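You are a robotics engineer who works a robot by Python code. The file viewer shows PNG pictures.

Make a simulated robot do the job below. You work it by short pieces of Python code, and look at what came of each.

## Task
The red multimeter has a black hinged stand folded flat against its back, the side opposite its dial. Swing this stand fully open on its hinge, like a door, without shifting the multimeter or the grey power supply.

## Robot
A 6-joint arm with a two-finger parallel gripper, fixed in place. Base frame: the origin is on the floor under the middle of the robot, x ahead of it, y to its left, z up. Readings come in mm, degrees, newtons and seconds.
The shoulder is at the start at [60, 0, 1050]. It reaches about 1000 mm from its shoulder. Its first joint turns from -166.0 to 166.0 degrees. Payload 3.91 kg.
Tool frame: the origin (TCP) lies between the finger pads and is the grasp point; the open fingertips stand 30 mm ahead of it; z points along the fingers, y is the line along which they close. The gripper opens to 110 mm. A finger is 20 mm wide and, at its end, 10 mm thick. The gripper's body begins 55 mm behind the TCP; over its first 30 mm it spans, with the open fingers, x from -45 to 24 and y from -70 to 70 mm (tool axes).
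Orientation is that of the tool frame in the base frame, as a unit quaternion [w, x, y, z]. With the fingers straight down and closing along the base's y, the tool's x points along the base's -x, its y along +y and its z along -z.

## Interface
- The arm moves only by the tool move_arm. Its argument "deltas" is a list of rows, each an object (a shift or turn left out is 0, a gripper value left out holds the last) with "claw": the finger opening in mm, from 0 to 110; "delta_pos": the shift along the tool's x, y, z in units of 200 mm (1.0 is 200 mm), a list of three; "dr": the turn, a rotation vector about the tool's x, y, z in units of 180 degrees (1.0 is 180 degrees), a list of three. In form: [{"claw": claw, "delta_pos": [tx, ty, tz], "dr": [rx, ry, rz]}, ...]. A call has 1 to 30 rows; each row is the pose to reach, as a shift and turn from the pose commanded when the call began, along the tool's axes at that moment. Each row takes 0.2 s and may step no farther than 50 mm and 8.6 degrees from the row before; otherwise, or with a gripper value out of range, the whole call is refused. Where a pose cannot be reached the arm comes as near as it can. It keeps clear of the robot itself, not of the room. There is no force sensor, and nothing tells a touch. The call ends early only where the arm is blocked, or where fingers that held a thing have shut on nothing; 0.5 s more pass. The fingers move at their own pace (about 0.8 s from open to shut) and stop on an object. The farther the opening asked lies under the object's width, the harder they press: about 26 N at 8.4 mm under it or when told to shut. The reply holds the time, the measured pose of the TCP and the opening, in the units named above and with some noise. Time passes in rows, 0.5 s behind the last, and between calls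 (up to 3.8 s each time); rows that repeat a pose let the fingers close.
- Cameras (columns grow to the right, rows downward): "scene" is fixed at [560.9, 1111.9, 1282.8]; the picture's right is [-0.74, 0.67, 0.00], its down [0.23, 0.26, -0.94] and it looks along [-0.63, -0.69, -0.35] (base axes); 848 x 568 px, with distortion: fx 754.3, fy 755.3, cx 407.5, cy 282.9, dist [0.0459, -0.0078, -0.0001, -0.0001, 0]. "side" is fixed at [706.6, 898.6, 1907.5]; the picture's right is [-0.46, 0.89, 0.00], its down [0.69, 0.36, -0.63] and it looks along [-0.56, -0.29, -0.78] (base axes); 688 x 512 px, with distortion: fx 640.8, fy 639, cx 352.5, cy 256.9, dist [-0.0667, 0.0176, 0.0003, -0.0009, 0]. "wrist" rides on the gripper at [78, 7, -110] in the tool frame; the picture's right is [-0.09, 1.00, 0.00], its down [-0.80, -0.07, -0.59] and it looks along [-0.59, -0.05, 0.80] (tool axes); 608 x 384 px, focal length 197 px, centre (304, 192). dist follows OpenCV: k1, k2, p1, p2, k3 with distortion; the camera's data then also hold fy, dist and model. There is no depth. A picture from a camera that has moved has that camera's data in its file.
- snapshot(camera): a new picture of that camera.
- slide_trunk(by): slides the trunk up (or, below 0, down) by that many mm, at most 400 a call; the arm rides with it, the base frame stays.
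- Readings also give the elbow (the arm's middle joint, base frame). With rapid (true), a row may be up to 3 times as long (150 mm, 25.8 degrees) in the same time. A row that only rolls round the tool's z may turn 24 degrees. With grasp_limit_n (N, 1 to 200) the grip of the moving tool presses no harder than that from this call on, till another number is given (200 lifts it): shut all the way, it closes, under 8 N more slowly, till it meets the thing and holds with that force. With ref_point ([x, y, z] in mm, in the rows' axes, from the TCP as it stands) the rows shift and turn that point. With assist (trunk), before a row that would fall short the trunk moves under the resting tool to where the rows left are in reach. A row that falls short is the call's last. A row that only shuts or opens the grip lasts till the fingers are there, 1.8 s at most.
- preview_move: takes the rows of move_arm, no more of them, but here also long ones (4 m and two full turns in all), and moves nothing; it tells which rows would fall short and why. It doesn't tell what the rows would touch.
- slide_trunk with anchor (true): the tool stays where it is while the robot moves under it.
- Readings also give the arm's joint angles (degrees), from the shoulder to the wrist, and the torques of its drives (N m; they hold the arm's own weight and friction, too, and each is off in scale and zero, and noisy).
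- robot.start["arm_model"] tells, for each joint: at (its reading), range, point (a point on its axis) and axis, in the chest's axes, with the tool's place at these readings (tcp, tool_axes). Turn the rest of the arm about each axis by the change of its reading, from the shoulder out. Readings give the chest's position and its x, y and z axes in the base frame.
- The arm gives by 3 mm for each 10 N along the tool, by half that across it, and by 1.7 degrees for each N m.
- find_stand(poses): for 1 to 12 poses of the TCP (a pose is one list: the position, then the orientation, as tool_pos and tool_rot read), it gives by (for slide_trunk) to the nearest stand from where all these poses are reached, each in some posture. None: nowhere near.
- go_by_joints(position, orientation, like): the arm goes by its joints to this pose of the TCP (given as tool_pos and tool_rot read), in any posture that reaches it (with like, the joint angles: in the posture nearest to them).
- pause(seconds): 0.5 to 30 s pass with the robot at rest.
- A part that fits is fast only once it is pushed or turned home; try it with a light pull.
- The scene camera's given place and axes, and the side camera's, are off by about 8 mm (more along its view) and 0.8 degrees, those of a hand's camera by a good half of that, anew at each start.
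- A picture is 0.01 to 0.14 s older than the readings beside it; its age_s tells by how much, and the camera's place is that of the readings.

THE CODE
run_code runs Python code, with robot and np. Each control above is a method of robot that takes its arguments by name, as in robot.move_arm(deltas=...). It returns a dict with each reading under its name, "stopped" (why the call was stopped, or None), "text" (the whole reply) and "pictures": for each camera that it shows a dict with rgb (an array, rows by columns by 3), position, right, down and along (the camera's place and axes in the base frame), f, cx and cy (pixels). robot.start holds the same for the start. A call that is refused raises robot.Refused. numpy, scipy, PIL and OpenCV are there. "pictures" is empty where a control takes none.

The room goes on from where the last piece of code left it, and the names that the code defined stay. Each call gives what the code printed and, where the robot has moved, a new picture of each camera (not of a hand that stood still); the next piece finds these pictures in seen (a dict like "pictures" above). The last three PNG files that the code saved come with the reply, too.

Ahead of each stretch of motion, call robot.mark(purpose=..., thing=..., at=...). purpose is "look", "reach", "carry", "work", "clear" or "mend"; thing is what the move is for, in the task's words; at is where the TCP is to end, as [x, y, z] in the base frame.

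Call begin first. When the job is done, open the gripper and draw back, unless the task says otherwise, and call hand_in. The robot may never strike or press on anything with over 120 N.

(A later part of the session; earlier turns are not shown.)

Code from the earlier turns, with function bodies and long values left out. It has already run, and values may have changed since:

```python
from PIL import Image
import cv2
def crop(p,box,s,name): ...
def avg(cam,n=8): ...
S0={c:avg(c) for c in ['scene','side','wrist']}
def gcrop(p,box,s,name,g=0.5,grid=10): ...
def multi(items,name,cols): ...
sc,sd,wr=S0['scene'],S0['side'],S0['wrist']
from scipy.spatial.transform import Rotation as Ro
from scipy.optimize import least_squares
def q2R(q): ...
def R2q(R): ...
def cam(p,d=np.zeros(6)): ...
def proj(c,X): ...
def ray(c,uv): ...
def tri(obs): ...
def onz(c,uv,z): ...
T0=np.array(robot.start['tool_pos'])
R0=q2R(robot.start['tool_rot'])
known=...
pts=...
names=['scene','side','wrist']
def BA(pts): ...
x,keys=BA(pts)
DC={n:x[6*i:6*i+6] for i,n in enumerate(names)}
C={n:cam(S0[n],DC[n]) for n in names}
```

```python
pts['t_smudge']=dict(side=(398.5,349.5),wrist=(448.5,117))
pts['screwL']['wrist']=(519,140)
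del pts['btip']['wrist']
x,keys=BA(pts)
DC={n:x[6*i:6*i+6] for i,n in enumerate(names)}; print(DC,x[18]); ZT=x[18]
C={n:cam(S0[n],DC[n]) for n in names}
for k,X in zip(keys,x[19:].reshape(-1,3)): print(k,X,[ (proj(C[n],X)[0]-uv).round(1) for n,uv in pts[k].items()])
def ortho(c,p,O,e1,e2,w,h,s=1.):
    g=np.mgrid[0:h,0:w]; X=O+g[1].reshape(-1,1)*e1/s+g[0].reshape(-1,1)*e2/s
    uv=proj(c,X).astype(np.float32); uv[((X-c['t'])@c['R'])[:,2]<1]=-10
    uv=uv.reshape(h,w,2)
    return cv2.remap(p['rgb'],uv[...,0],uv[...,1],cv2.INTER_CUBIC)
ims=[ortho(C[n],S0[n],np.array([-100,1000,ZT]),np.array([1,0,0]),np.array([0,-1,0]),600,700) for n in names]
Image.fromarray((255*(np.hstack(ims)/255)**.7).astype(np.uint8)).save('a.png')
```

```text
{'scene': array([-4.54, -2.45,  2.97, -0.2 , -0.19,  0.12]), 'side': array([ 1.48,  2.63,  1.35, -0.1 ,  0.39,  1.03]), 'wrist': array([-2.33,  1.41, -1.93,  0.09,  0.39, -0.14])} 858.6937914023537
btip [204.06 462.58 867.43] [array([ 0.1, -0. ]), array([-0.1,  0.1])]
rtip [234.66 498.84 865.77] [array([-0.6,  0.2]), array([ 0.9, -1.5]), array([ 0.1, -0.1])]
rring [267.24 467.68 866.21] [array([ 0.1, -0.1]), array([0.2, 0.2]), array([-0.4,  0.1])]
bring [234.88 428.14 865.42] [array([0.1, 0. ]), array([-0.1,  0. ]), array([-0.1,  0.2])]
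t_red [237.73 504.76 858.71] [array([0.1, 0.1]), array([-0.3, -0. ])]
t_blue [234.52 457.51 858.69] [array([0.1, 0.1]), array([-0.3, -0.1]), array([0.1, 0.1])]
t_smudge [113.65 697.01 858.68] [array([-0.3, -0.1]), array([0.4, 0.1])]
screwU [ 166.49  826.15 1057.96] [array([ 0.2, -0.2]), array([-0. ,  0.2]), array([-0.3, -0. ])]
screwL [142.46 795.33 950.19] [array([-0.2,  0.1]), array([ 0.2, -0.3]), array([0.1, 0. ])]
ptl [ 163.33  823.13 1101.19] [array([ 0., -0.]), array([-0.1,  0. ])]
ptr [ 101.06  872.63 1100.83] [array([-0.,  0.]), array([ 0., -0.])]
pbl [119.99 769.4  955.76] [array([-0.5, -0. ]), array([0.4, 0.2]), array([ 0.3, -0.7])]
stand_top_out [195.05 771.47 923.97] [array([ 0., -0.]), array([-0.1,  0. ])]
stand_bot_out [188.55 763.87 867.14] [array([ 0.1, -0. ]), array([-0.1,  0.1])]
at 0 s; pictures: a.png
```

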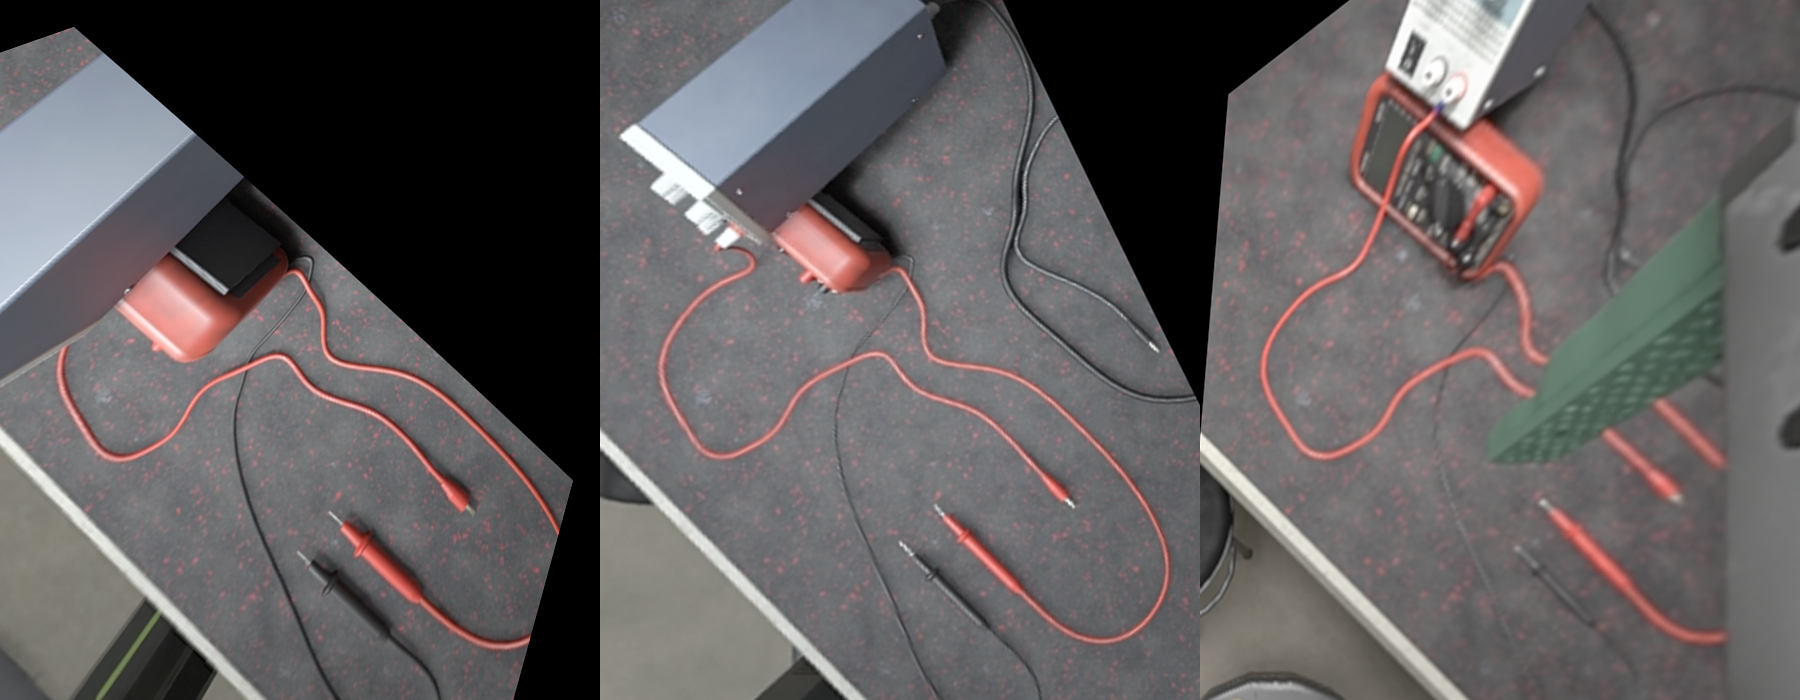

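```python
def redness(im):
    im=im.astype(np.float32); r=(im[...,0]-0.5*(im[...,1]+im[...,2])); return r
def tablemask(im):
    im=im.astype(np.float32); b=cv2.GaussianBlur(im,(0,0),1.5); l=b.mean(2); r=redness(b)
    return (l>35)&(l<100)&(r<45)&(r>-6)
O=np.array([-350,1150,ZT]);e1=np.array([1,0,0]);e2=np.array([0,-1,0])
def match(Ca,pa,Cb,pb,O,W=950,H=1000,hs=22,sr=8,step=40,sig=1.5,thr=.6):
    A=ortho(Ca,pa,O,e1,e2,W,H);B=ortho(Cb,pb,O,e1,e2,W,H)
    m=tablemask(A)&tablemask(B)
    fa=cv2.GaussianBlur(redness(A),(0,0),sig);fb=cv2.GaussianBlur(redness(B),(0,0),sig)
    out={}
    for y in range(40,H-40,step):
        for x_ in range(40,W-40,step):
            if m[y-hs-4:y+hs+5,x_-hs-4:x_+hs+5].mean()<.995: continue
            r=cv2.matchTemplate(fb[y-hs-sr:y+hs+sr+1,x_-hs-sr:x_+hs+sr+1],fa[y-hs:y+hs+1,x_-hs:x_+hs+1],cv2.TM_CCOEFF_NORMED)
            j,i=np.unravel_index(r.argmax(),r.shape)
            if r.max()<thr or min(i,j)==0 or max(i,j)==2*sr: continue
            dx=i-sr+.5*(r[j,i-1]-r[j,i+1])/(r[j,i-1]-2*r[j,i]+r[j,i+1]);dy=j-sr+.5*(r[j-1,i]-r[j+1,i])/(r[j-1,i]-2*r[j,i]+r[j+1,i])
            out[(x_,y)]=(proj(Ca,O+x_*e1+y*e2)[0],proj(Cb,O+(x_+dx)*e1+(y+dy)*e2)[0],r.max(),dx,dy)
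    return out
m1=match(C['side'],sd,C['scene'],sc,O); m2=match(C['side'],sd,C['wrist'],wr,O)
print(len(m1),len(m2))
print([(k,np.round(v[2:],1)) for k,v in m1.items()][:50]);print([(k,np.round(v[2:],1)) for k,v in m2.items()][:50])
pts2=dict(pts)
for k,v in m1.items(): pts2.setdefault('t_%d_%d'%k,{}).update(side=v[0],scene=v[1])
for k,v in m2.items(): pts2.setdefault('t_%d_%d'%k,{}).update(side=v[0],wrist=v[1])
x,keys=BA(pts2)
DC={n:x[6*i:6*i+6] for i,n in enumerate(names)}; print(DC,x[18]); ZT=x[18]
C={n:cam(S0[n],DC[n]) for n in names}
PT=dict(zip(keys,x[19:].reshape(-1,3)))
for k in pts: print(k,PT[k],[ (proj(C[n],PT[k])[0]-uv).round(1) for n,uv in pts[k].items()])
print(np.std([proj(C[n],PT[k])[0]-uv for k in pts2 if k not in pts for n,uv in pts2[k].items()]))
for n,X,uv in known: print(n,X,proj(C[n],T0+R0@np.array(X))-uv)
```

```text
17 35
[((240, 240), array([ 1. ,  1. , -1.6])), ((80, 320), array([ 0.9,  0.8, -2.1])), ((400, 640), array([ 1. , -0. , -0.3])), ((400, 680), array([ 1., -0., -0.])), ((440, 680), array([ 1. ,  0. , -0.1])), ((480, 680), array([ 1. , -0.1,  0.2])), ((760, 680), array([1., 0., 1.])), ((440, 720), array([ 1. , -0.1,  0. ])), ((480, 720), array([0.9, 0.1, 0.4])), ((720, 720), array([1. , 0.2, 1.2])), ((760, 720), array([1. , 0.4, 1.2])), ((480, 760), array([ 1. , -0.3,  0.7])), ((640, 840), array([ 1. , -0.2,  1.6])), ((720, 840), array([1. , 0.1, 1.7])), ((720, 880), array([ 0.9, -0.2,  2. ])), ((640, 920), array([ 1. , -0.2,  2. ])), ((680, 920), array([1. , 0.1, 2.2]))]
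[((640, 240), array([ 0.8, -3. ,  1.9])), ((600, 280), array([ 0.7, -0.8, -0.4])), ((640, 280), array([ 0.9, -2.9,  2.1])), ((640, 320), array([ 0.8, -2.8,  1.7])), ((360, 640), array([1. , 0.5, 1.2])), ((400, 640), array([1. , 0.5, 0.9])), ((400, 680), array([1. , 0.5, 0.9])), ((440, 680), array([1. , 0.5, 0.8])), ((480, 680), array([1. , 0.3, 0.7])), ((520, 680), array([1. , 0.5, 0.2])), ((760, 680), array([ 0.7,  0.5, -1.3])), ((440, 720), array([1. , 0.9, 0.8])), ((480, 720), array([1. , 0.6, 0.1])), ((520, 720), array([ 1. ,  0.6, -0.3])), ((720, 720), array([ 0.9,  0.2, -0.9])), ((480, 760), array([1. , 0.7, 0.1])), ((520, 760), array([1. , 1.3, 0.1])), ((560, 760), array([ 0.9,  1.1, -0.1])), ((600, 800), array([ 0.9,  1.1, -0.3])), ((640, 800), array([ 0.9,  1.2, -0.1])), ((680, 800), array([ 0.9,  1.4, -0.4])), ((600, 840), array([ 0.8,  2.7, -0.7])), ((640, 840), array([ 0.9,  1.3, -0.5])), ((680, 840), array([ 0.9,  2. , -0.4])), ((720, 840), array([ 0.8,  1.4, -1.1])), ((760, 840), array([ 0.7,  1.3, -1.4])), ((600, 880), array([ 0.9,  1.7, -0.9])), ((640, 880), array([ 0.9,  1.8, -1.9])), ((680, 880), array([ 0.8,  2. , -1.2])), ((720, 880), array([ 0.8,  2.3, -1.2])), ((760, 880), array([ 0.8,  1.1, -0.9])), ((640, 920), array([ 0.8,  1.9, -0.7])), ((680, 920), array([ 0.8,  1.8, -1.6])), ((720, 920), array([ 0.8,  2.9, -0.8])), ((760, 920), array([ 0.7,  1.2, -2.1]))]
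{'scene': array([-2.78, -3.89,  5.56, -0.24, -0.3 , -0.09]), 'side': array([ 1.  ,  2.93,  2.73, -0.04,  0.43,  0.85]), 'wrist': array([-2.63,  1.54, -2.51,  0.18,  0.49,  0.02])} 859.9090799243224
btip [203.24 463.48 868.32] [array([ 0.1, -0. ]), array([-0.1,  0.1])]
rtip [233.66 499.75 866.73] [array([-0.6,  0.2]), array([ 1. , -1.5]), array([ 0.1, -0.2])]
rring [266.19 468.68 866.97] [array([ 0. , -0.1]), array([0.2, 0.2]), array([-0.3,  0.1])]
bring [233.98 429.08 866.08] [array([0.1, 0. ]), array([-0., -0.]), array([-0.1,  0.2])]
t_red [236.83 505.92 859.92] [array([0.1, 0.1]), array([-0.2, -0. ])]
t_blue [233.76 458.78 859.89] [array([ 0.1, -0.1]), array([-0.2, -0.1]), array([0.2, 0.3])]
t_smudge [112.72 697.56 859.91] [array([-0.2,  0.1]), array([ 0.2, -0.1])]
screwU [ 166.16  826.19 1059.87] [array([ 0.2, -0.3]), array([0. , 0.4]), array([-0.3, -0.1])]
screwL [141.88 795.51 952.45] [array([-0.2,  0.1]), array([ 0.2, -0.3]), array([ 0.1, -0. ])]
ptl [ 162.69  822.84 1102.6 ] [array([ 0.1, -0. ]), array([-0.2,  0.1])]
ptr [ 100.63  871.94 1102.51] [array([ 0.1, -0. ]), array([-0.2,  0.1])]
pbl [119.48 769.58 957.9 ] [array([-0.5, -0. ]), array([0.4, 0.2]), array([ 0.2, -0.7])]
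stand_top_out [194.07 771.84 926.05] [array([-0.,  0.]), array([ 0., -0.])]
stand_bot_out [187.52 764.37 869.48] [array([ 0., -0.]), array([-0.,  0.])]
0.09058003756398268
scene (0, -60, 30) [[ 0.54 -0.39]]
scene (0, 60, 30) [[ 0.66 -0.12]]
side (0, -60, 30) [[0.49 0.37]]
side (0, 60, 30) [[-0.12 -0.13]]
wrist (10, -55, 30) [[-0.25 -1.02]]
wrist (-10, -55, 30) [[0.92 1.82]]
wrist (10, 55, 30) [[-1.15 -0.22]]
wrist (-10, 55, 30) [[-0.37  1.03]]
at 0 s; pictures: none, as the robot has not moved
```

```python
Sc,Sd,Wr=C['scene'],C['side'],C['wrist']
K0=PT['stand_top_out']
for c,uv in [(Sc,(545,492.3)),(Sd,(451,369.6))]:
    X=onz(c,uv,K0[2]); d=K0-X; print('stand edge',X,np.linalg.norm(d),np.degrees(np.arctan2(d[1],d[0])))
def line3(c1,a1,b1,c2,a2,b2):
    n1=np.cross(ray(c1,a1),ray(c1,b1));n2=np.cross(ray(c2,a2),ray(c2,b2))
    out=[]
    for uv in (a1,b1):
        d=ray(c1,uv); out.append(c1['t']+d*((c2['t']-c1['t'])@n2)/(d@n2))
    return out
for nm,c,a,b,z in [('front sil',Sc,(458,441.8),(535,441.2),948),('front hi',Sc,(458,446.5),(535,445.7),948),('front hi side',Sd,(406,359.8),(438,347.2),948),('back hi',Sc,(462,471.6),(540,470.8),940)]:
    d=onz(c,a,z)-onz(c,b,z); print(nm,np.degrees(np.arctan2(d[1],d[0])))
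d=PT['ptl']-PT['ptr'];print('psu',np.degrees(np.arctan2(d[1],d[0])),np.linalg.norm(d))
ang=np.radians(-41.5)
U=np.array([np.cos(ang),np.sin(ang),0]);N=np.array([-np.sin(ang),np.cos(ang),0]);Z=np.array([0,0,1.])
B=np.array([U,N,Z]).T; O0=np.array([K0[0],K0[1],ZT])
loc=lambda X:(np.array(X)-O0)@B
wor=lambda L:O0+np.array(L)@B.T
for k in pts: print(k,loc(PT[k]))
for n in names: print(n,loc(C[n]['t']))
print('shoulder',loc([60,0,1050]),'tcp',loc(T0))
print('front hi',loc(line3(Sc,(458,446.5),(535,445.7),Sd,(406,359.8),(438,347.2))))
print('stand in',loc(tri([(Sc,(469.3,489.5)),(Sd,(419,379.7))])))
print('dark patch top',loc(tri([(Sc,(455.5,494.5)),(Sd,(412.5,384))])))
print('dark patch bot',loc(tri([(Sc,(453.3,536)),(Sd,(408.5,391))])))
print('plug',loc(tri([(Sc,(478.3,441)),(Sd,(412.3,349.5)),(Wr,(481,141))])))
gcrop(S0['scene'],(430,470,510,560),12,'a.png',0.4)
a=S0['side']['f32'][365:405,400:455]; a=cv2.resize(a,None,fx=20,fy=20,interpolation=cv2.INTER_LANCZOS4); Image.fromarray(np.clip(a*2.8,0,255).astype(np.uint8)).save('b.png')
a=S0['scene']['f32'][475:565,435:565]; a=cv2.resize(a,None,fx=9,fy=9,interpolation=cv2.INTER_LANCZOS4); Image.fromarray(np.clip(a*7,0,255).astype(np.uint8)).save('c.png')
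```

```text
stand edge [148.23 808.07 926.05] 58.43248916395557 -38.31670976227265
stand edge [146.97 808.2  926.05] 59.505320654840475 -37.66502838509446
front sil -40.91944635175468
front hi -40.656346815685225
front hi side -40.1116412299519
back hi -40.69353942904458
psu -38.35581071731881 79.13429338326354
btip [ 211.19 -224.88    8.41]
rtip [ 209.94 -177.56    6.82]
rring [ 254.89 -179.27    7.06]
bring [ 257.01 -230.26    6.17]
t_red [ 208.22 -170.83    0.01]
t_blue [ 237.16 -208.18   -0.02]
t_smudge [ -11.71 -109.54    0.  ]
screwU [-56.93  22.21 199.96]
screwL [-54.77 -16.86  92.54]
ptl [-57.3   17.4  242.69]
ptr [-136.31   13.06  242.6 ]
pbl [-54.37 -51.12  97.99]
stand_top_out [ 0.    0.   66.14]
stand_bot_out [ 0.04 -9.94  9.57]
scene [ 52.1  491.16 424.62]
side [ 299.13  435.43 1043.62]
wrist [  88.28 -468.57  481.93]
shoulder [ 411.02 -666.91  190.09] tcp [ 149.67 -419.2   370.39]
front hi [[  6.77 -43.55  81.54]
 [-56.8  -45.37  80.98]]
stand in [ 0.06 -7.69 65.65]
dark patch top [11.66 -6.76 61.31]
dark patch bot [ 10.95 -18.35  13.07]
plug [-11.43 -61.01  75.51]
at 0 s; pictures: a.png, b.png, c.png
```

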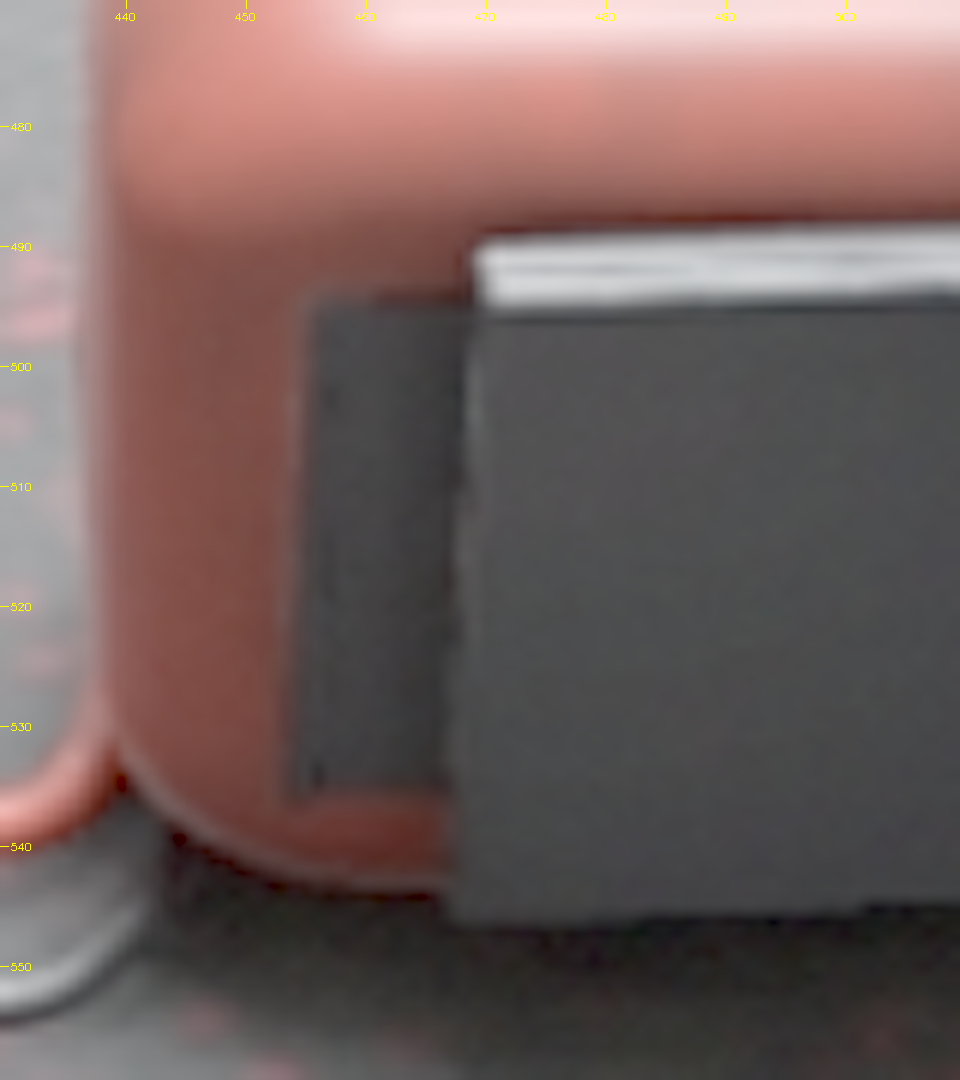

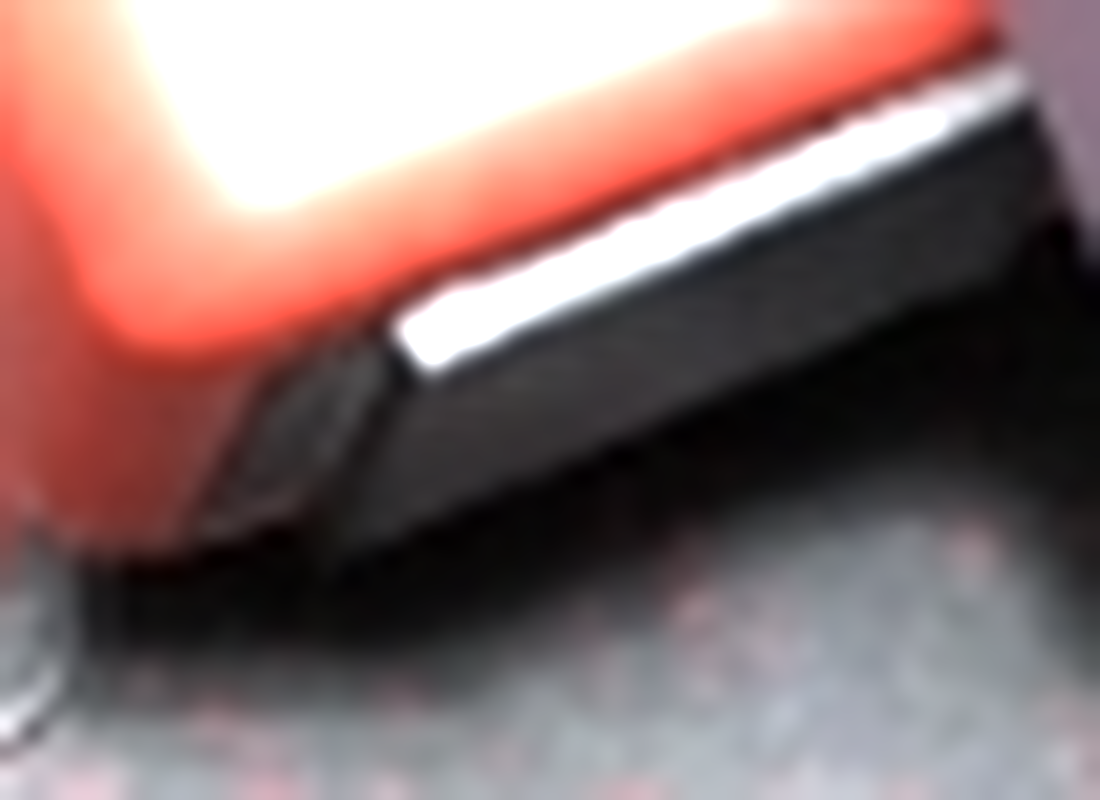

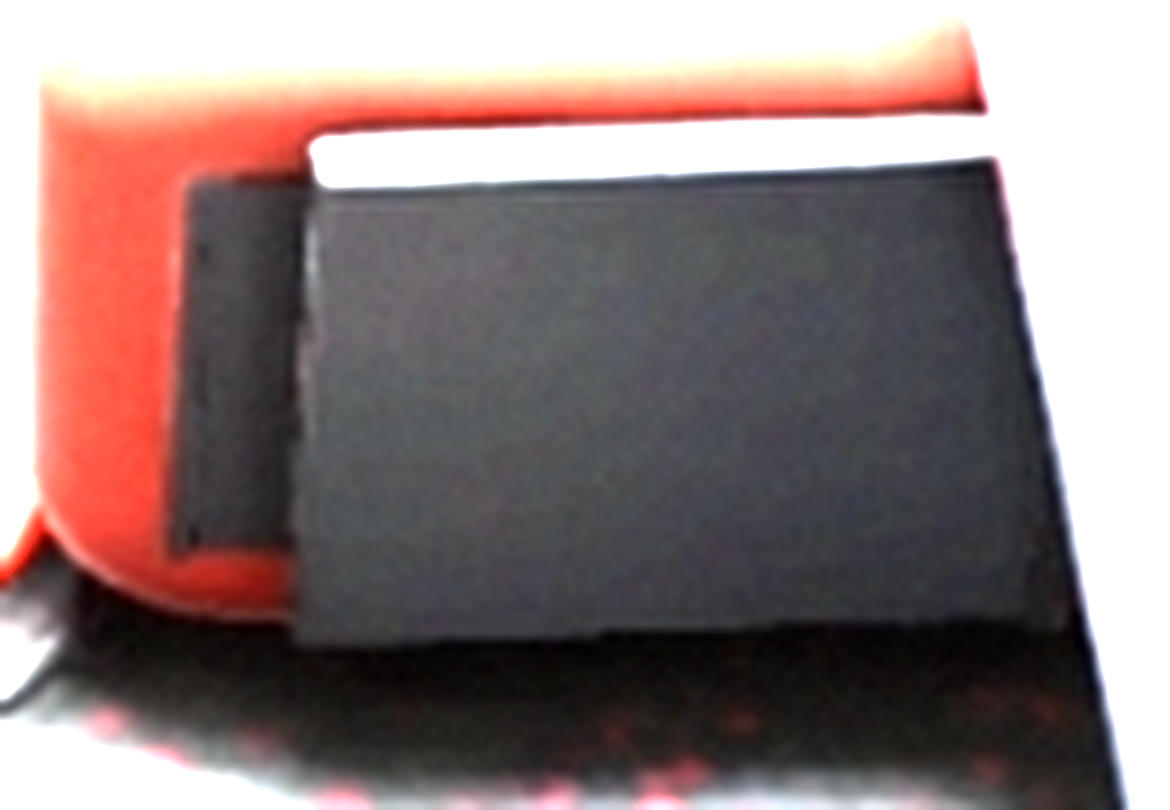

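```python
ang=np.radians(-40.7)
U=np.array([np.cos(ang),np.sin(ang),0]);N=np.array([-np.sin(ang),np.cos(ang),0])
B=np.array([U,N,Z]).T
def onplane(c,uv,P0,nn):
    d=ray(c,uv); return c['t']+d*((P0-c['t'])@nn)/(d@nn)
for uv in [(463,127),(485,109),(510,88)]: print('front bottom sil',loc(onz(Wr,uv,ZT+1)))
for uv in [(480,148.5),(505,129.7),(545,101)]: print('front top hi',loc(onz(Wr,uv,ZT+81)))
for uv in [(485,159.5),(512,142)]: print('back top sil',[loc(onz(Wr,uv,ZT+z)) for z in (72,76,80)])
print('back hi',loc(line3(Sc,(462,471.6),(540,470.8),Sd,(413,372),(445,360))))
print('back bottom sil',[loc(onz(Sc,(462,543.5),ZT+z)) for z in (2,4,6)])
# stand plane
A_=PT['stand_top_out']-PT['stand_bot_out'];A_/=np.linalg.norm(A_)
ds=np.array([np.cos(np.radians(-38)),np.sin(np.radians(-38)),0]);ns=np.cross(A_,ds)
for c,uv in [(Sc,(549,543.5)),(Sc,(553,544.5)),(Sd,(449.5,378.5))]: print('hinge bottom?',loc(onplane(c,uv,K0,ns)))
# psu side
dp=PT['ptl']-PT['ptr'];dp/=np.linalg.norm(dp)
for c,uv in [(Sd,(442,346)),(Sd,(451,369)),(Sd,(468,408)),(Sd,(494,463)),(Sd,(534,468)),(Sc,(537,447)),(Sc,(545,492)),(Sc,(559.5,567))]: print('psu side',loc(onplane(c,uv,PT['pbl']-dp*1,dp)))
a=S0['side']['f32'][350:410,425:485]; a=cv2.resize(a,None,fx=16,fy=16,interpolation=cv2.INTER_CUBIC); Image.fromarray((255*np.clip(a/60,0,1)**.6).astype(np.uint8)).save('b.png')
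a=S0['scene']['f32'][485:565,515:575]; a=cv2.resize(a,None,fx=12,fy=12,interpolation=cv2.INTER_CUBIC); Image.fromarray(np.clip(a*14,0,255).astype(np.uint8)).save('c.png')
gcrop(S0['side'],(170,0,310,160),6,'a.png',0.55)
```

```text
front bottom sil [-20.37 -58.81   1.  ]
front bottom sil [-72.57 -57.99   1.  ]
front bottom sil [-126.24  -58.31    1.  ]
front top hi [ -0.41 -50.94  81.  ]
front top hi [-51.38 -51.09  81.  ]
front top hi [-121.    -48.45   81.  ]
back top sil [array([ 4.52, -4.27, 72.  ]), array([ 5.27, -8.82, 76.  ]), array([  6.02, -13.36,  80.  ])]
back top sil [array([-51.08,   0.21,  72.  ]), array([-49.78,  -4.38,  76.  ]), array([-48.49,  -8.96,  80.  ])]
back hi [[  4.6  -21.99  72.27]
 [-57.54 -20.78  73.1 ]]
back bottom sil [array([  2.88, -22.77,   2.  ]), array([  3.15, -20.34,   4.  ]), array([  3.42, -17.92,   6.  ])]
hinge bottom? [-67.14 -13.21   8.92]
hinge bottom? [-70.58 -13.61   7.57]
hinge bottom? [-69.28 -13.16   9.77]
psu side [-56.61 -37.41  94.21]
psu side [-58.03  -1.87  71.35]
psu side [-60.62  62.13  39.84]
psu side [-64.35 154.49   4.79]
psu side [-67.17 219.49 136.39]
psu side [-56.75 -33.69  86.74]
psu side [-58.06  -1.14  67.35]
psu side [-60.12  50.12  40.56]
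at 0 s; pictures: b.png, c.png, a.png
```

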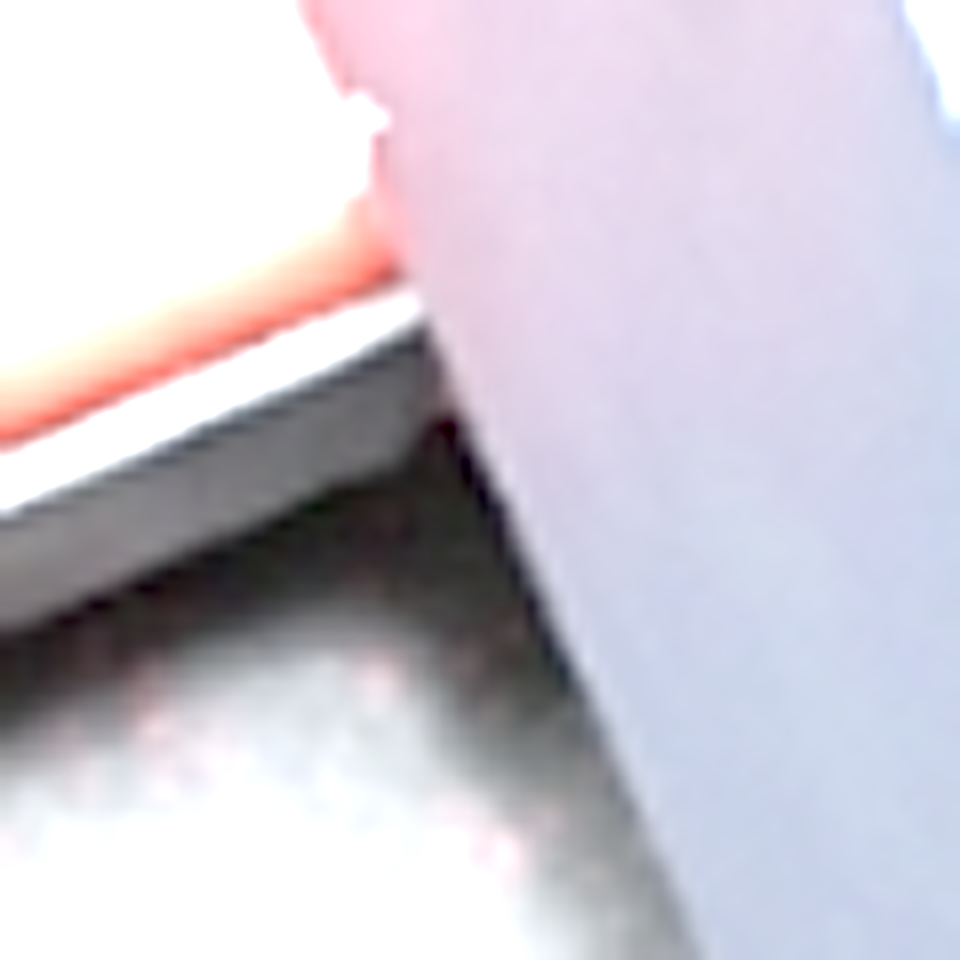

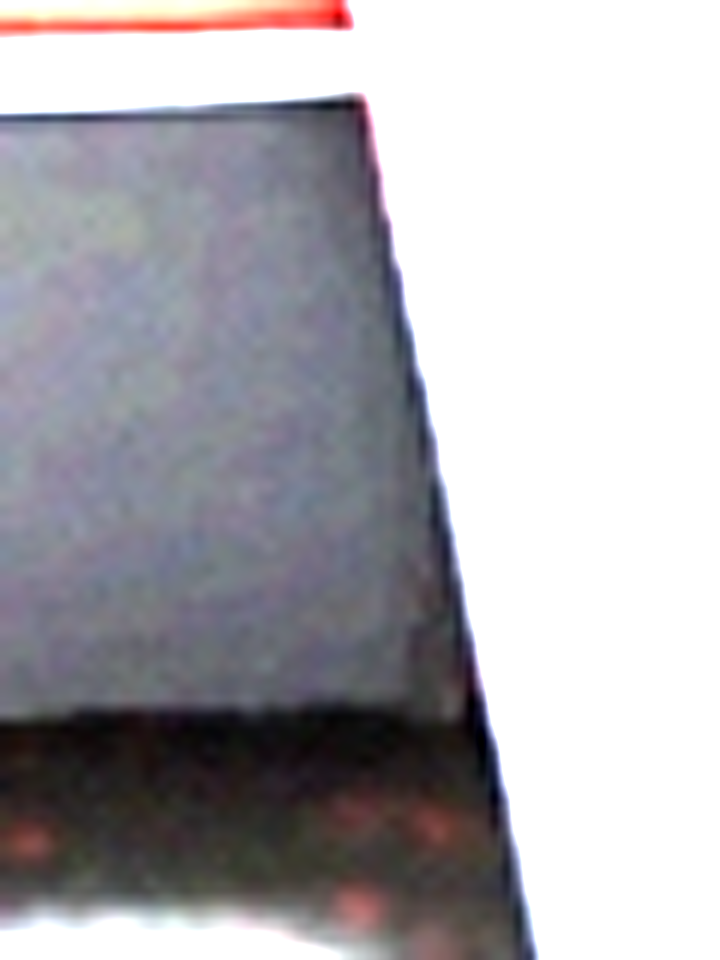

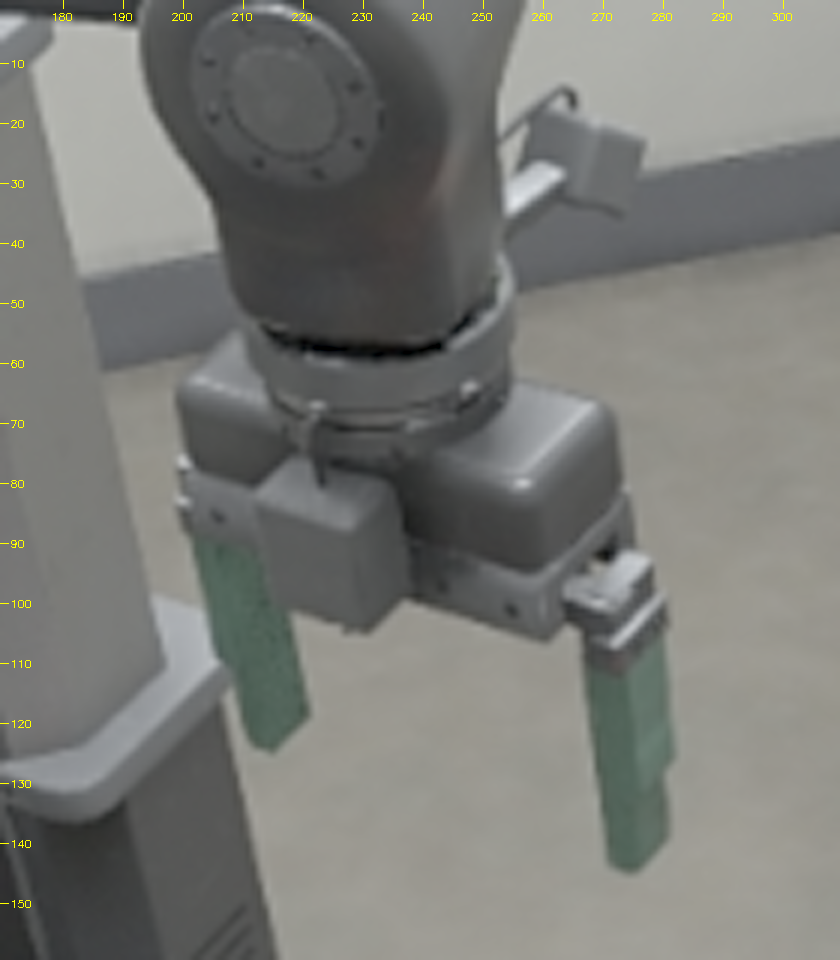

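```python
from scipy.spatial.transform import Slerp
lam=np.radians(9)
def axes(lam): return np.sin(lam)*N+np.cos(lam)*Z, np.cos(lam)*N-np.sin(lam)*Z
A,Nn=axes(lam)
def Rtool(psi,t=35):
    p,t=np.radians(psi),np.radians(t); r=np.cos(p)*U+np.sin(p)*Nn
    z=-np.sin(t)*r-np.cos(t)*A; x_=np.cos(t)*r-np.sin(t)*A
    return np.array([x_,np.cross(z,x_),z]).T
W=90.
def Ftool(w=None): return np.array([-10,-(w or W)/2,30.])
CMD=[T0.copy(),R0.copy()]
def rows_of(poses,claws=None):
    out=[]
    for i,(p,R) in enumerate(poses):
        d=dict(delta_pos=list(map(float,CMD[1].T@(p-CMD[0])/200)),dr=list(map(float,Ro.from_matrix(CMD[1].T@R).as_rotvec()/np.pi)))
        if claws is not None: d['claw']=float(claws[i])
        out.append(d)
    return out
LOG=[]
def go(poses,claws=None,**kw):
    r=robot.move_arm(deltas=rows_of(poses,claws),**kw); CMD[0],CMD[1]=poses[-1][0].copy(),poses[-1][1].copy()
    LOG.append((CMD[0].copy(),CMD[1].copy(),r)); print(r['text']); 
    print('err',(np.array(r['tool_pos'])-CMD[0])@B,np.degrees(Ro.from_matrix(q2R(r['tool_rot'])@CMD[1].T).as_rotvec())@B)
    return r
R1=Rtool(12); P1=wor([32,17,92])-R1@Ftool()
print(P1,loc(P1),'cam',loc(P1+R1@[78,7,-110]),'other',loc(P1+R1@[0,50,30]), np.degrees(Ro.from_matrix(R1@R0.T).as_rotvec()))
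def ease(n,a=.25):
    t=(np.arange(n)+.5)/n; v=np.minimum(1,np.minimum(t,1-t)/a); return np.cumsum(v)/v.sum()
sl=Slerp([0,1],Ro.from_matrix([R0,R1]))
ctrl=P1+B@np.array([55,-30,130])
poses=[((1-s)**2*T0+2*s*(1-s)*ctrl+s*s*P1,sl(s).as_matrix()) for s in np.clip(ease(24),0,1)]
body=np.array([[x_,y,z] for x_ in(-45,24) for y in(-70,70) for z in (-55,-120)]+[[x_,y,30] for x_ in(-10,10) for y in(-65,65)]+[[100,7,-110]])
for p,R in poses[::2]: L=loc(p+body@R.T); print(loc(p),L.min(0),L.max(0))
print(robot.preview_move(deltas=rows_of(poses))['text'])
H0=wor([-69,-8,52])
ar=[]
for th in (0,15,30,45,60,75):
    R=Rtool(max(th,10)); F=H0+69*(np.cos(np.radians(th))*U+np.sin(np.radians(th))*Nn); ar.append((F-R@Ftool(),R))
print(robot.preview_move(deltas=rows_of(poses+ar))['text'])
```

```text
[232.32 714.79 976.58] [ 66.2  -18.31 116.67] cam [191.87   8.1  158.42] other [ 59.76 -74.   100.6 ] [ 50.5   -1.02 141.54]
[ 143.59 -417.8   369.25] [  64.21 -486.24  339.09] [ 223.96 -335.55  489.44]
[ 141.86 -390.77  360.07] [  70.79 -461.28  327.83] [ 226.58 -311.34  482.45]
[ 138.14 -339.52  341.67] [  70.67 -426.86  305.29] [ 230.07 -267.56  468.6 ]
[ 132.16 -272.44  315.09] [  63.39 -377.08  273.27] [ 230.54 -214.94  448.08]
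[ 125.13 -210.73  287.21] [  54.31 -323.54  240.75] [ 224.88 -171.89  425.44]
[ 117.31 -157.49  259.17] [  45.43 -267.68  209.53] [ 227.57 -102.09  401.12]
[ 108.69 -112.72  230.98] [  40.34 -209.73  179.88] [225.63 -42.12 374.81]
[ 99.27 -76.42 202.64] [  39.65 -150.8   151.91] [215.35   4.65 346.34]
[ 89.04 -48.58 174.13] [  42.63 -118.46  125.6 ] [222.89  41.27 315.72]
[ 78.5  -29.85 146.68] [ 47.91 -99.23 101.77] [222.16  64.62 284.53]
[ 70.73 -21.41 127.49] [ 38.82 -91.46  85.85] [215.5   73.22 261.92]
[ 66.71 -18.6  117.87] [ 29.05 -89.45  78.05] [210.24  79.82 250.37]
every row is in reach
would fall short: row 27, 28, 29, 30 (row 27: joint 3 at its end (1 is at the shoulder); short by 8.0 mm and 4.0 degrees; no clear posture reaches the last pose from here; with assist the robot looks for a place from which the rows are in reach)
at 0 s; pictures: scene, wrist, side
```

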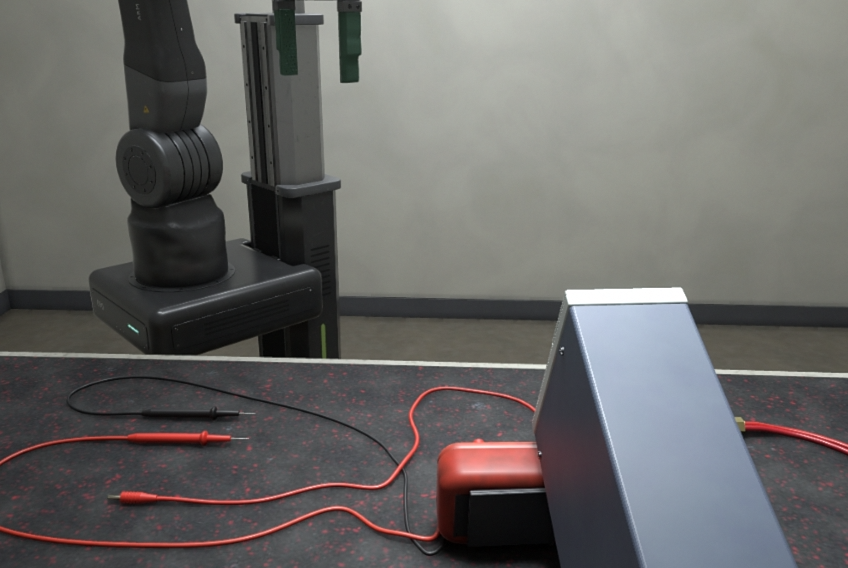

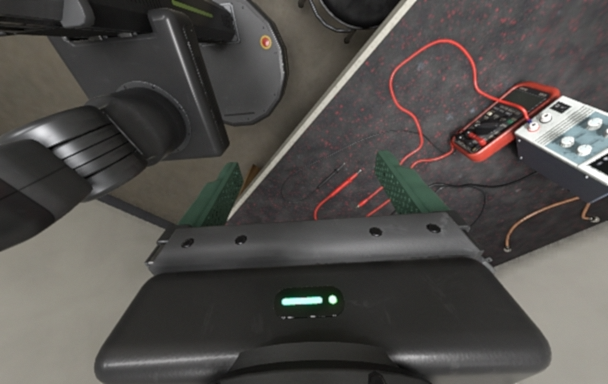

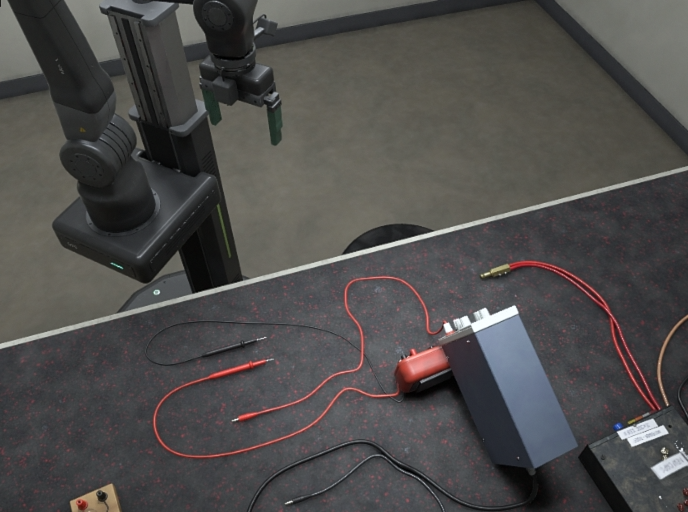

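```python
AM=robot.start['arm_model']
def fk(q):
    R=np.eye(3);t=np.zeros(3);js=[]
    for i in range(7):
        a=np.array(AM['axis'][i]);p=np.array(AM['point'][i]); js.append(R@p+t)
        if not a.any(): continue
        Ri=Ro.from_rotvec(a/np.linalg.norm(a)*np.radians(q[i]-AM['at'][i])).as_matrix()
        t=t+R@(p-Ri@p);R=R@Ri
    return R@np.array(AM['tcp'])+t,R@np.array(AM['tool_axes']).T,np.array(js)
for e in (2,84,120,140,152):
    q=list(AM['at']);q[3]=e;js=fk(q)[2];print(e,np.linalg.norm(js[5]-js[1]))
SH=np.array([60,0,1050.])
reach=lambda p,R: np.linalg.norm(p-205*R[:,2]-SH)
W=110.
def Rt(psi,tu,tn):
    # hand leans by tu toward +u and tn toward +n; closing line yawed by psi
    z=-(np.tan(np.radians(tu))*U+np.tan(np.radians(tn))*N+Z);z/=np.linalg.norm(z)
    p=np.radians(psi);y=np.sin(p)*U-np.cos(p)*N; y=y-Z*(y@z)/z[2];y/=np.linalg.norm(y)
    return np.array([np.cross(y,z),y,z]).T
ar=[]
body=np.array([[x_,y,z] for x_ in(-26,26) for y in(-72,72) for z in (-45,-120)]+[[-45,y,z] for y in(-25,25) for z in (-55,-240)])
for th,psi,tu,tn in [(0,14,25,13),(15,17,25,11),(30,28,21,8),(45,38,18,5),(60,45,16,3),(75,52,16,1)]:
    R=Rt(psi,tu,tn); F=H0+(69 if th==0 else 60)*(np.cos(np.radians(th))*U+np.sin(np.radians(th))*Nn); p=F-R@[-10,-55 if th==0 else -64,30]; ar.append((p,R))
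    print(th,'reach',reach(p,R).round(),'F',loc(F),'other',loc(p+R@[-10,55,30]),loc(p+R@[10,65,30])[2].round(),'body umin',loc(p+body@R.T)[:,0].min().round())
R1=Rtool(12,27); P1=wor([30,20,90])-R1@Ftool()
print(P1,loc(P1),reach(P1,R1),'cam',loc(P1+R1@[78,7,-110]),'other',loc(P1+R1@[0,60,30]))
sl=Slerp([0,1],Ro.from_matrix([R0,R1]))
ctrl=P1+B@np.array([55,-40,130])
poses=[((1-s)**2*T0+2*s*(1-s)*ctrl+s*s*P1,sl(s).as_matrix()) for s in np.clip(ease(24),0,1)]
print(max(np.linalg.norm(a[0]-b[0]) for a,b in zip(poses,poses[1:])),max(np.degrees(Ro.from_matrix(a[1]@b[1].T).magnitude()) for a,b in zip(poses,poses[1:])))
print(robot.preview_move(deltas=rows_of(poses+ar))['text'])
```

```text
2 790.786289926493
84 526.2800870259106
120 320.94123121328437
140 199.0316075021012
152 133.05308703086405
0 reach 723.0 F [ 0. -8. 52.] other [  26.45 -114.08   64.16] 56.0 body umin 12.0
15 reach 725.0 F [-11.04   7.34  49.57] other [  23.71 -106.32   55.46] 47.0 body umin 4.0
30 reach 739.0 F [-17.04  21.63  47.31] other [ 38.74 -83.28  40.64] 33.0 body umin -7.0
45 reach 752.0 F [-26.57  33.9   45.36] other [ 46.07 -59.07  29.89] 23.0 body umin -20.0
60 reach 766.0 F [-39.    43.32  43.87] other [ 44.01 -39.69  24.42] 18.0 body umin -35.0
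75 reach 774.0 F [-53.47  49.24  42.93] other [ 38.2  -22.38  17.9 ] 12.0 body umin -48.0
[225.87 711.47 979.51] [ 63.47 -25.04 119.6 ] 745.5636333023863 cam [181.76   2.52 178.62] other [ 62.63 -89.98 102.82]
35.634850214689976 8.349155144904357
would fall short: row 29, 30 (row 29: joint 3, 6 at its end (1 is at the shoulder); short by 5.0 mm and 83.0 degrees; another posture of the arm reaches the last pose; with assist the robot looks for a place from which the rows are in reach)
at 0 s; pictures: scene, wrist, side
```

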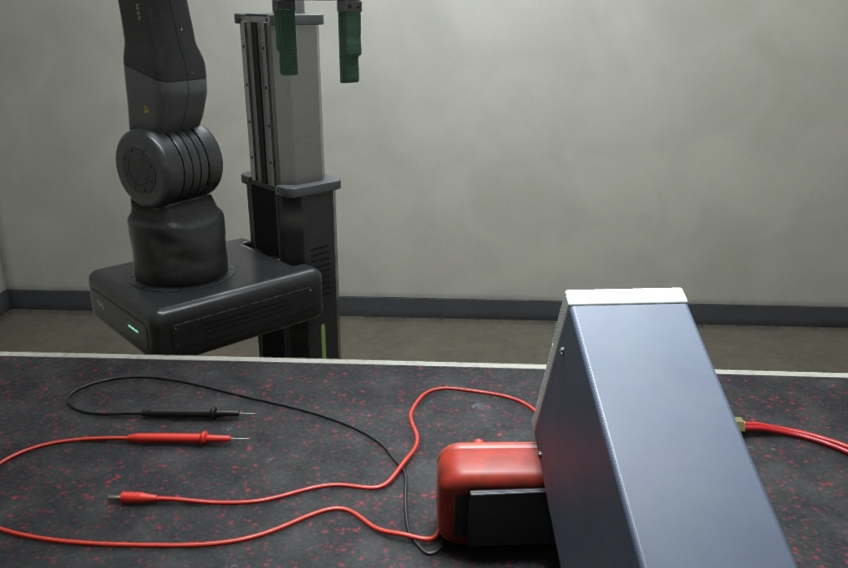

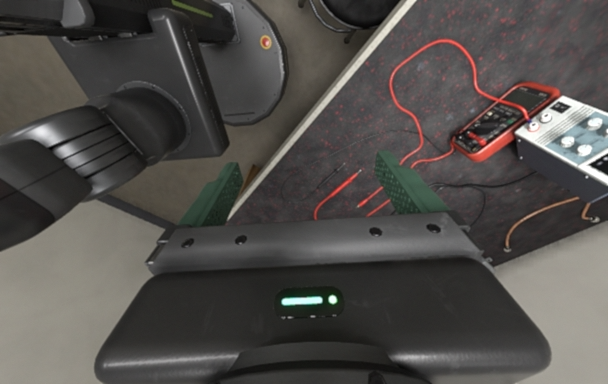

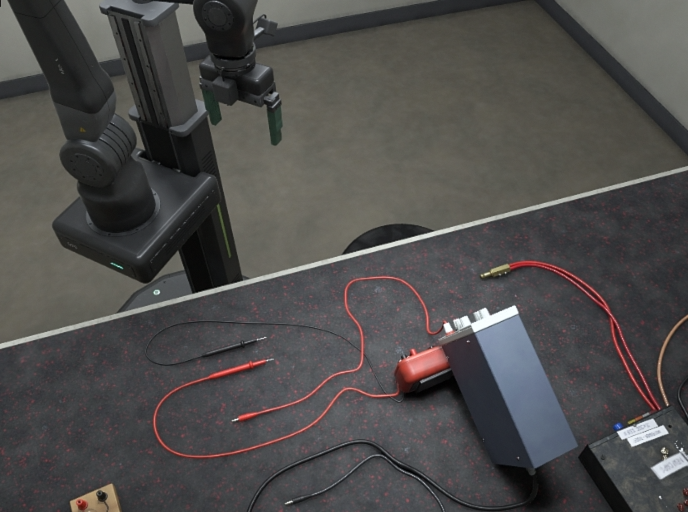

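```python
CH=np.array(robot.start['chest position']);CA=np.array(robot.start['chest axes']).T
def ik(p,R,q0):
    def f(v):
        q=np.insert(v,2,0);pp,RR,_=fk(q);pp=CH+CA@pp;RR=CA@RR
        return np.r_[pp-p,300*Ro.from_matrix(RR@R.T).as_rotvec()]
    s=least_squares(f,np.delete(q0,2));return np.insert(s.x,2,0),np.linalg.norm(s.fun)
q=np.array(AM['at']);print(CH+CA@fk(q)[0],T0)
for i,(p,R) in enumerate(poses+ar):
    q,e=ik(p,R,q)
    if i%3==2 or i>22: print(i+1,q.round(1),round(e,2))
```

```text
[  29.47  357.04 1230.44] [  28.4  358.7 1230.3]
3 [-101.9    8.3    0.    82.9   -0.1   87.2   95.9] 0.0
6 [-93.4  15.7   0.   79.5   1.4  78.4  69.1] 0.0
9 [-85.1  26.    0.   72.3   7.2  70.7  34.9] 0.0
12 [-79.3  36.6   0.   62.7  15.3  69.1   2.2] 0.0
15 [-75.5  47.2   0.   51.1  22.6  72.9 -27.6] 0.0
18 [-73.5  57.8   0.   38.3  27.6  80.3 -53.8] 0.0
21 [-73.2  65.5   0.   28.1  29.6  87.1 -71.3] 0.0
24 [-73.2  68.1   0.   24.7  30.   89.4 -76.8] 0.0
25 [-77.   67.    0.   33.   27.9  80.5 -79.6] 0.0
26 [-77.4  67.7   0.   32.3  27.3  78.6 -83.4] 0.0
27 [-77.8  70.2   0.   28.   22.4  79.2 -93.9] 0.0
28 [ -78.4   72.8    0.    23.2   18.3   79.8 -102.6] 0.0
29 [ -79.2   75.8    0.    17.4   15.5   81.6 -107.8] 0.0
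30 [ -79.7   78.2    0.    12.9   14.4   81.7 -113.9] 0.0
at 0 s; pictures: none, as the robot has not moved
```

```python
def plan(tab,ths):
    out=[]
    tab=np.array(tab,float)
    for th in ths:
        psi,tu,tn=[np.interp(th,tab[:,0],tab[:,k]) for k in (1,2,3)]
        R=Rt(psi,tu,tn); F=H0+60*(np.cos(np.radians(th))*U+np.sin(np.radians(th))*Nn); out.append((F-R@[-10,-64,30],R))
    return out
for tab in ([(0,14,25,13),(15,17,25,11),(30,28,21,8),(45,38,18,5),(60,45,16,3),(75,52,16,1)],
            [(0,14,25,13),(15,17,25,10),(30,28,21,4),(45,37,17,0),(60,43,15,-3),(75,50,14,-4)]):
    a2=plan(tab,np.arange(10,76,3))
    print(robot.preview_move(deltas=rows_of(poses[3::4]+a2))['text'])
    print([round(reach(*a)) for a in a2]); print([round(loc(p+R@[10,65,30])[2]) for p,R in a2])
```

```text
would fall short: row 20, 21, 22, 23, 24, 25, 26, 27, 28 (row 20: joint 3, 6 at its end (1 is at the shoulder); short by 3.0 mm and 88.0 degrees; another posture of the arm reaches the last pose; with assist the robot looks for a place from which the rows are in reach)
[722, 724, 726, 728, 731, 734, 737, 740, 742, 745, 748, 750, 753, 756, 759, 761, 764, 766, 768, 770, 772, 773]
[50, 48, 46, 43, 40, 37, 34, 32, 30, 27, 26, 24, 22, 21, 20, 19, 19, 18, 16, 15, 14, 13]
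would fall short: row 21, 22, 23, 24, 25, 26, 27, 28 (row 21: joint 6 at its end (1 is at the shoulder); short by 2.0 mm and 87.0 degrees; another posture of the arm reaches the last pose; with assist the robot looks for a place from which the rows are in reach)
[720, 721, 722, 722, 723, 723, 724, 726, 728, 730, 732, 735, 737, 739, 741, 743, 744, 747, 749, 752, 755, 758]
[49, 46, 43, 39, 35, 31, 27, 25, 23, 21, 19, 18, 17, 16, 15, 14, 13, 13, 12, 12, 12, 11]
at 0 s; pictures: scene, wrist, side
```

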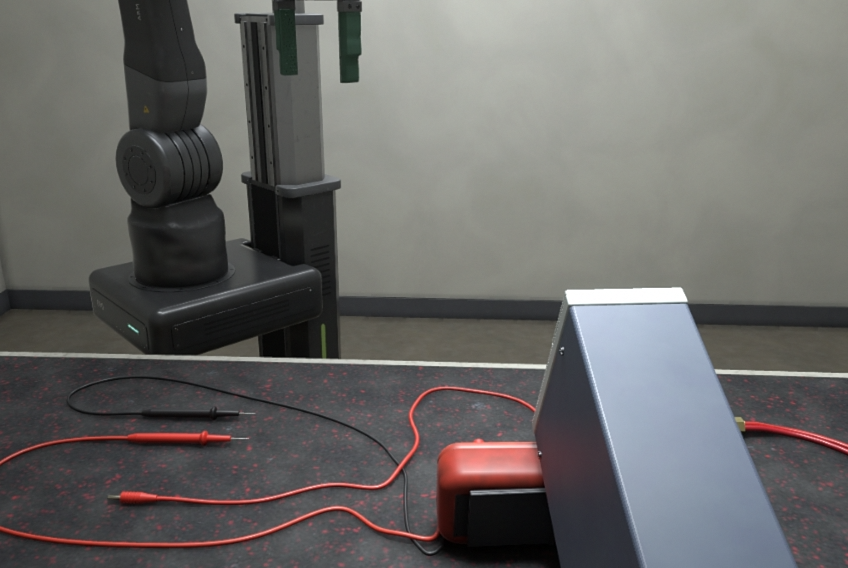

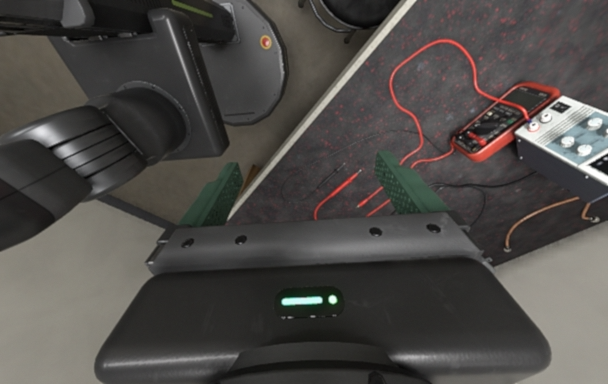

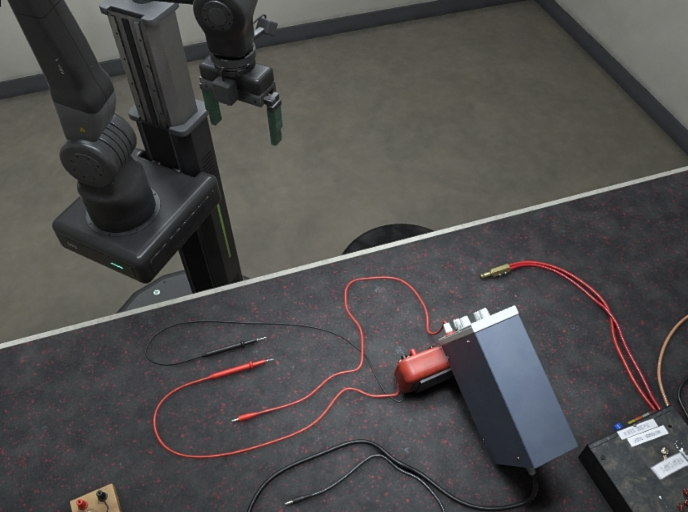

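```python
robot.mark(purpose='reach',thing="the multimeter's black hinged stand",at=list(map(float,P1)))
r=go(poses)
S1={c:avg(c) for c in names}
gcrop(S1['wrist'],(200,100,400,250),6,'a.png',0.55)
gcrop(S1['scene'],(360,400,560,568),6,'b.png',0.55)
gcrop(S1['side'],(350,300,480,420),9,'c.png',0.55)
```

```text
clock: 6.0
tool_pos: [229.2, 710.0, 981.2]
tool_rot: [0.011, 0.931, -0.257, -0.258]
opening: 110.0
joint angles: [-73.0, 67.4, 0.0, 25.5, 29.9, 89.4, -77.1]
joint torques: [-0.83, -30.62, -0.09, -10.02, -0.22, -0.09, 0.04]
elbow: [168.4, 363.5, 1262.0]
joints allow a turn about the tool's z of: [250.0, -90.0]
trunk travel left (down, up): [-465.0, 75.0]
chest position: [-0.4, 3.1, 1050.7]
chest axes: [[1.0, 0.0, -0.0003], [0.0, 1.0, -0.0025], [0.0003, 0.0025, 1.0]]
err [3.48 1.06 1.69] [ 0.02 -0.15 -0.02]
at 6 s; pictures: scene, wrist, side, a.png, b.png, c.png
```

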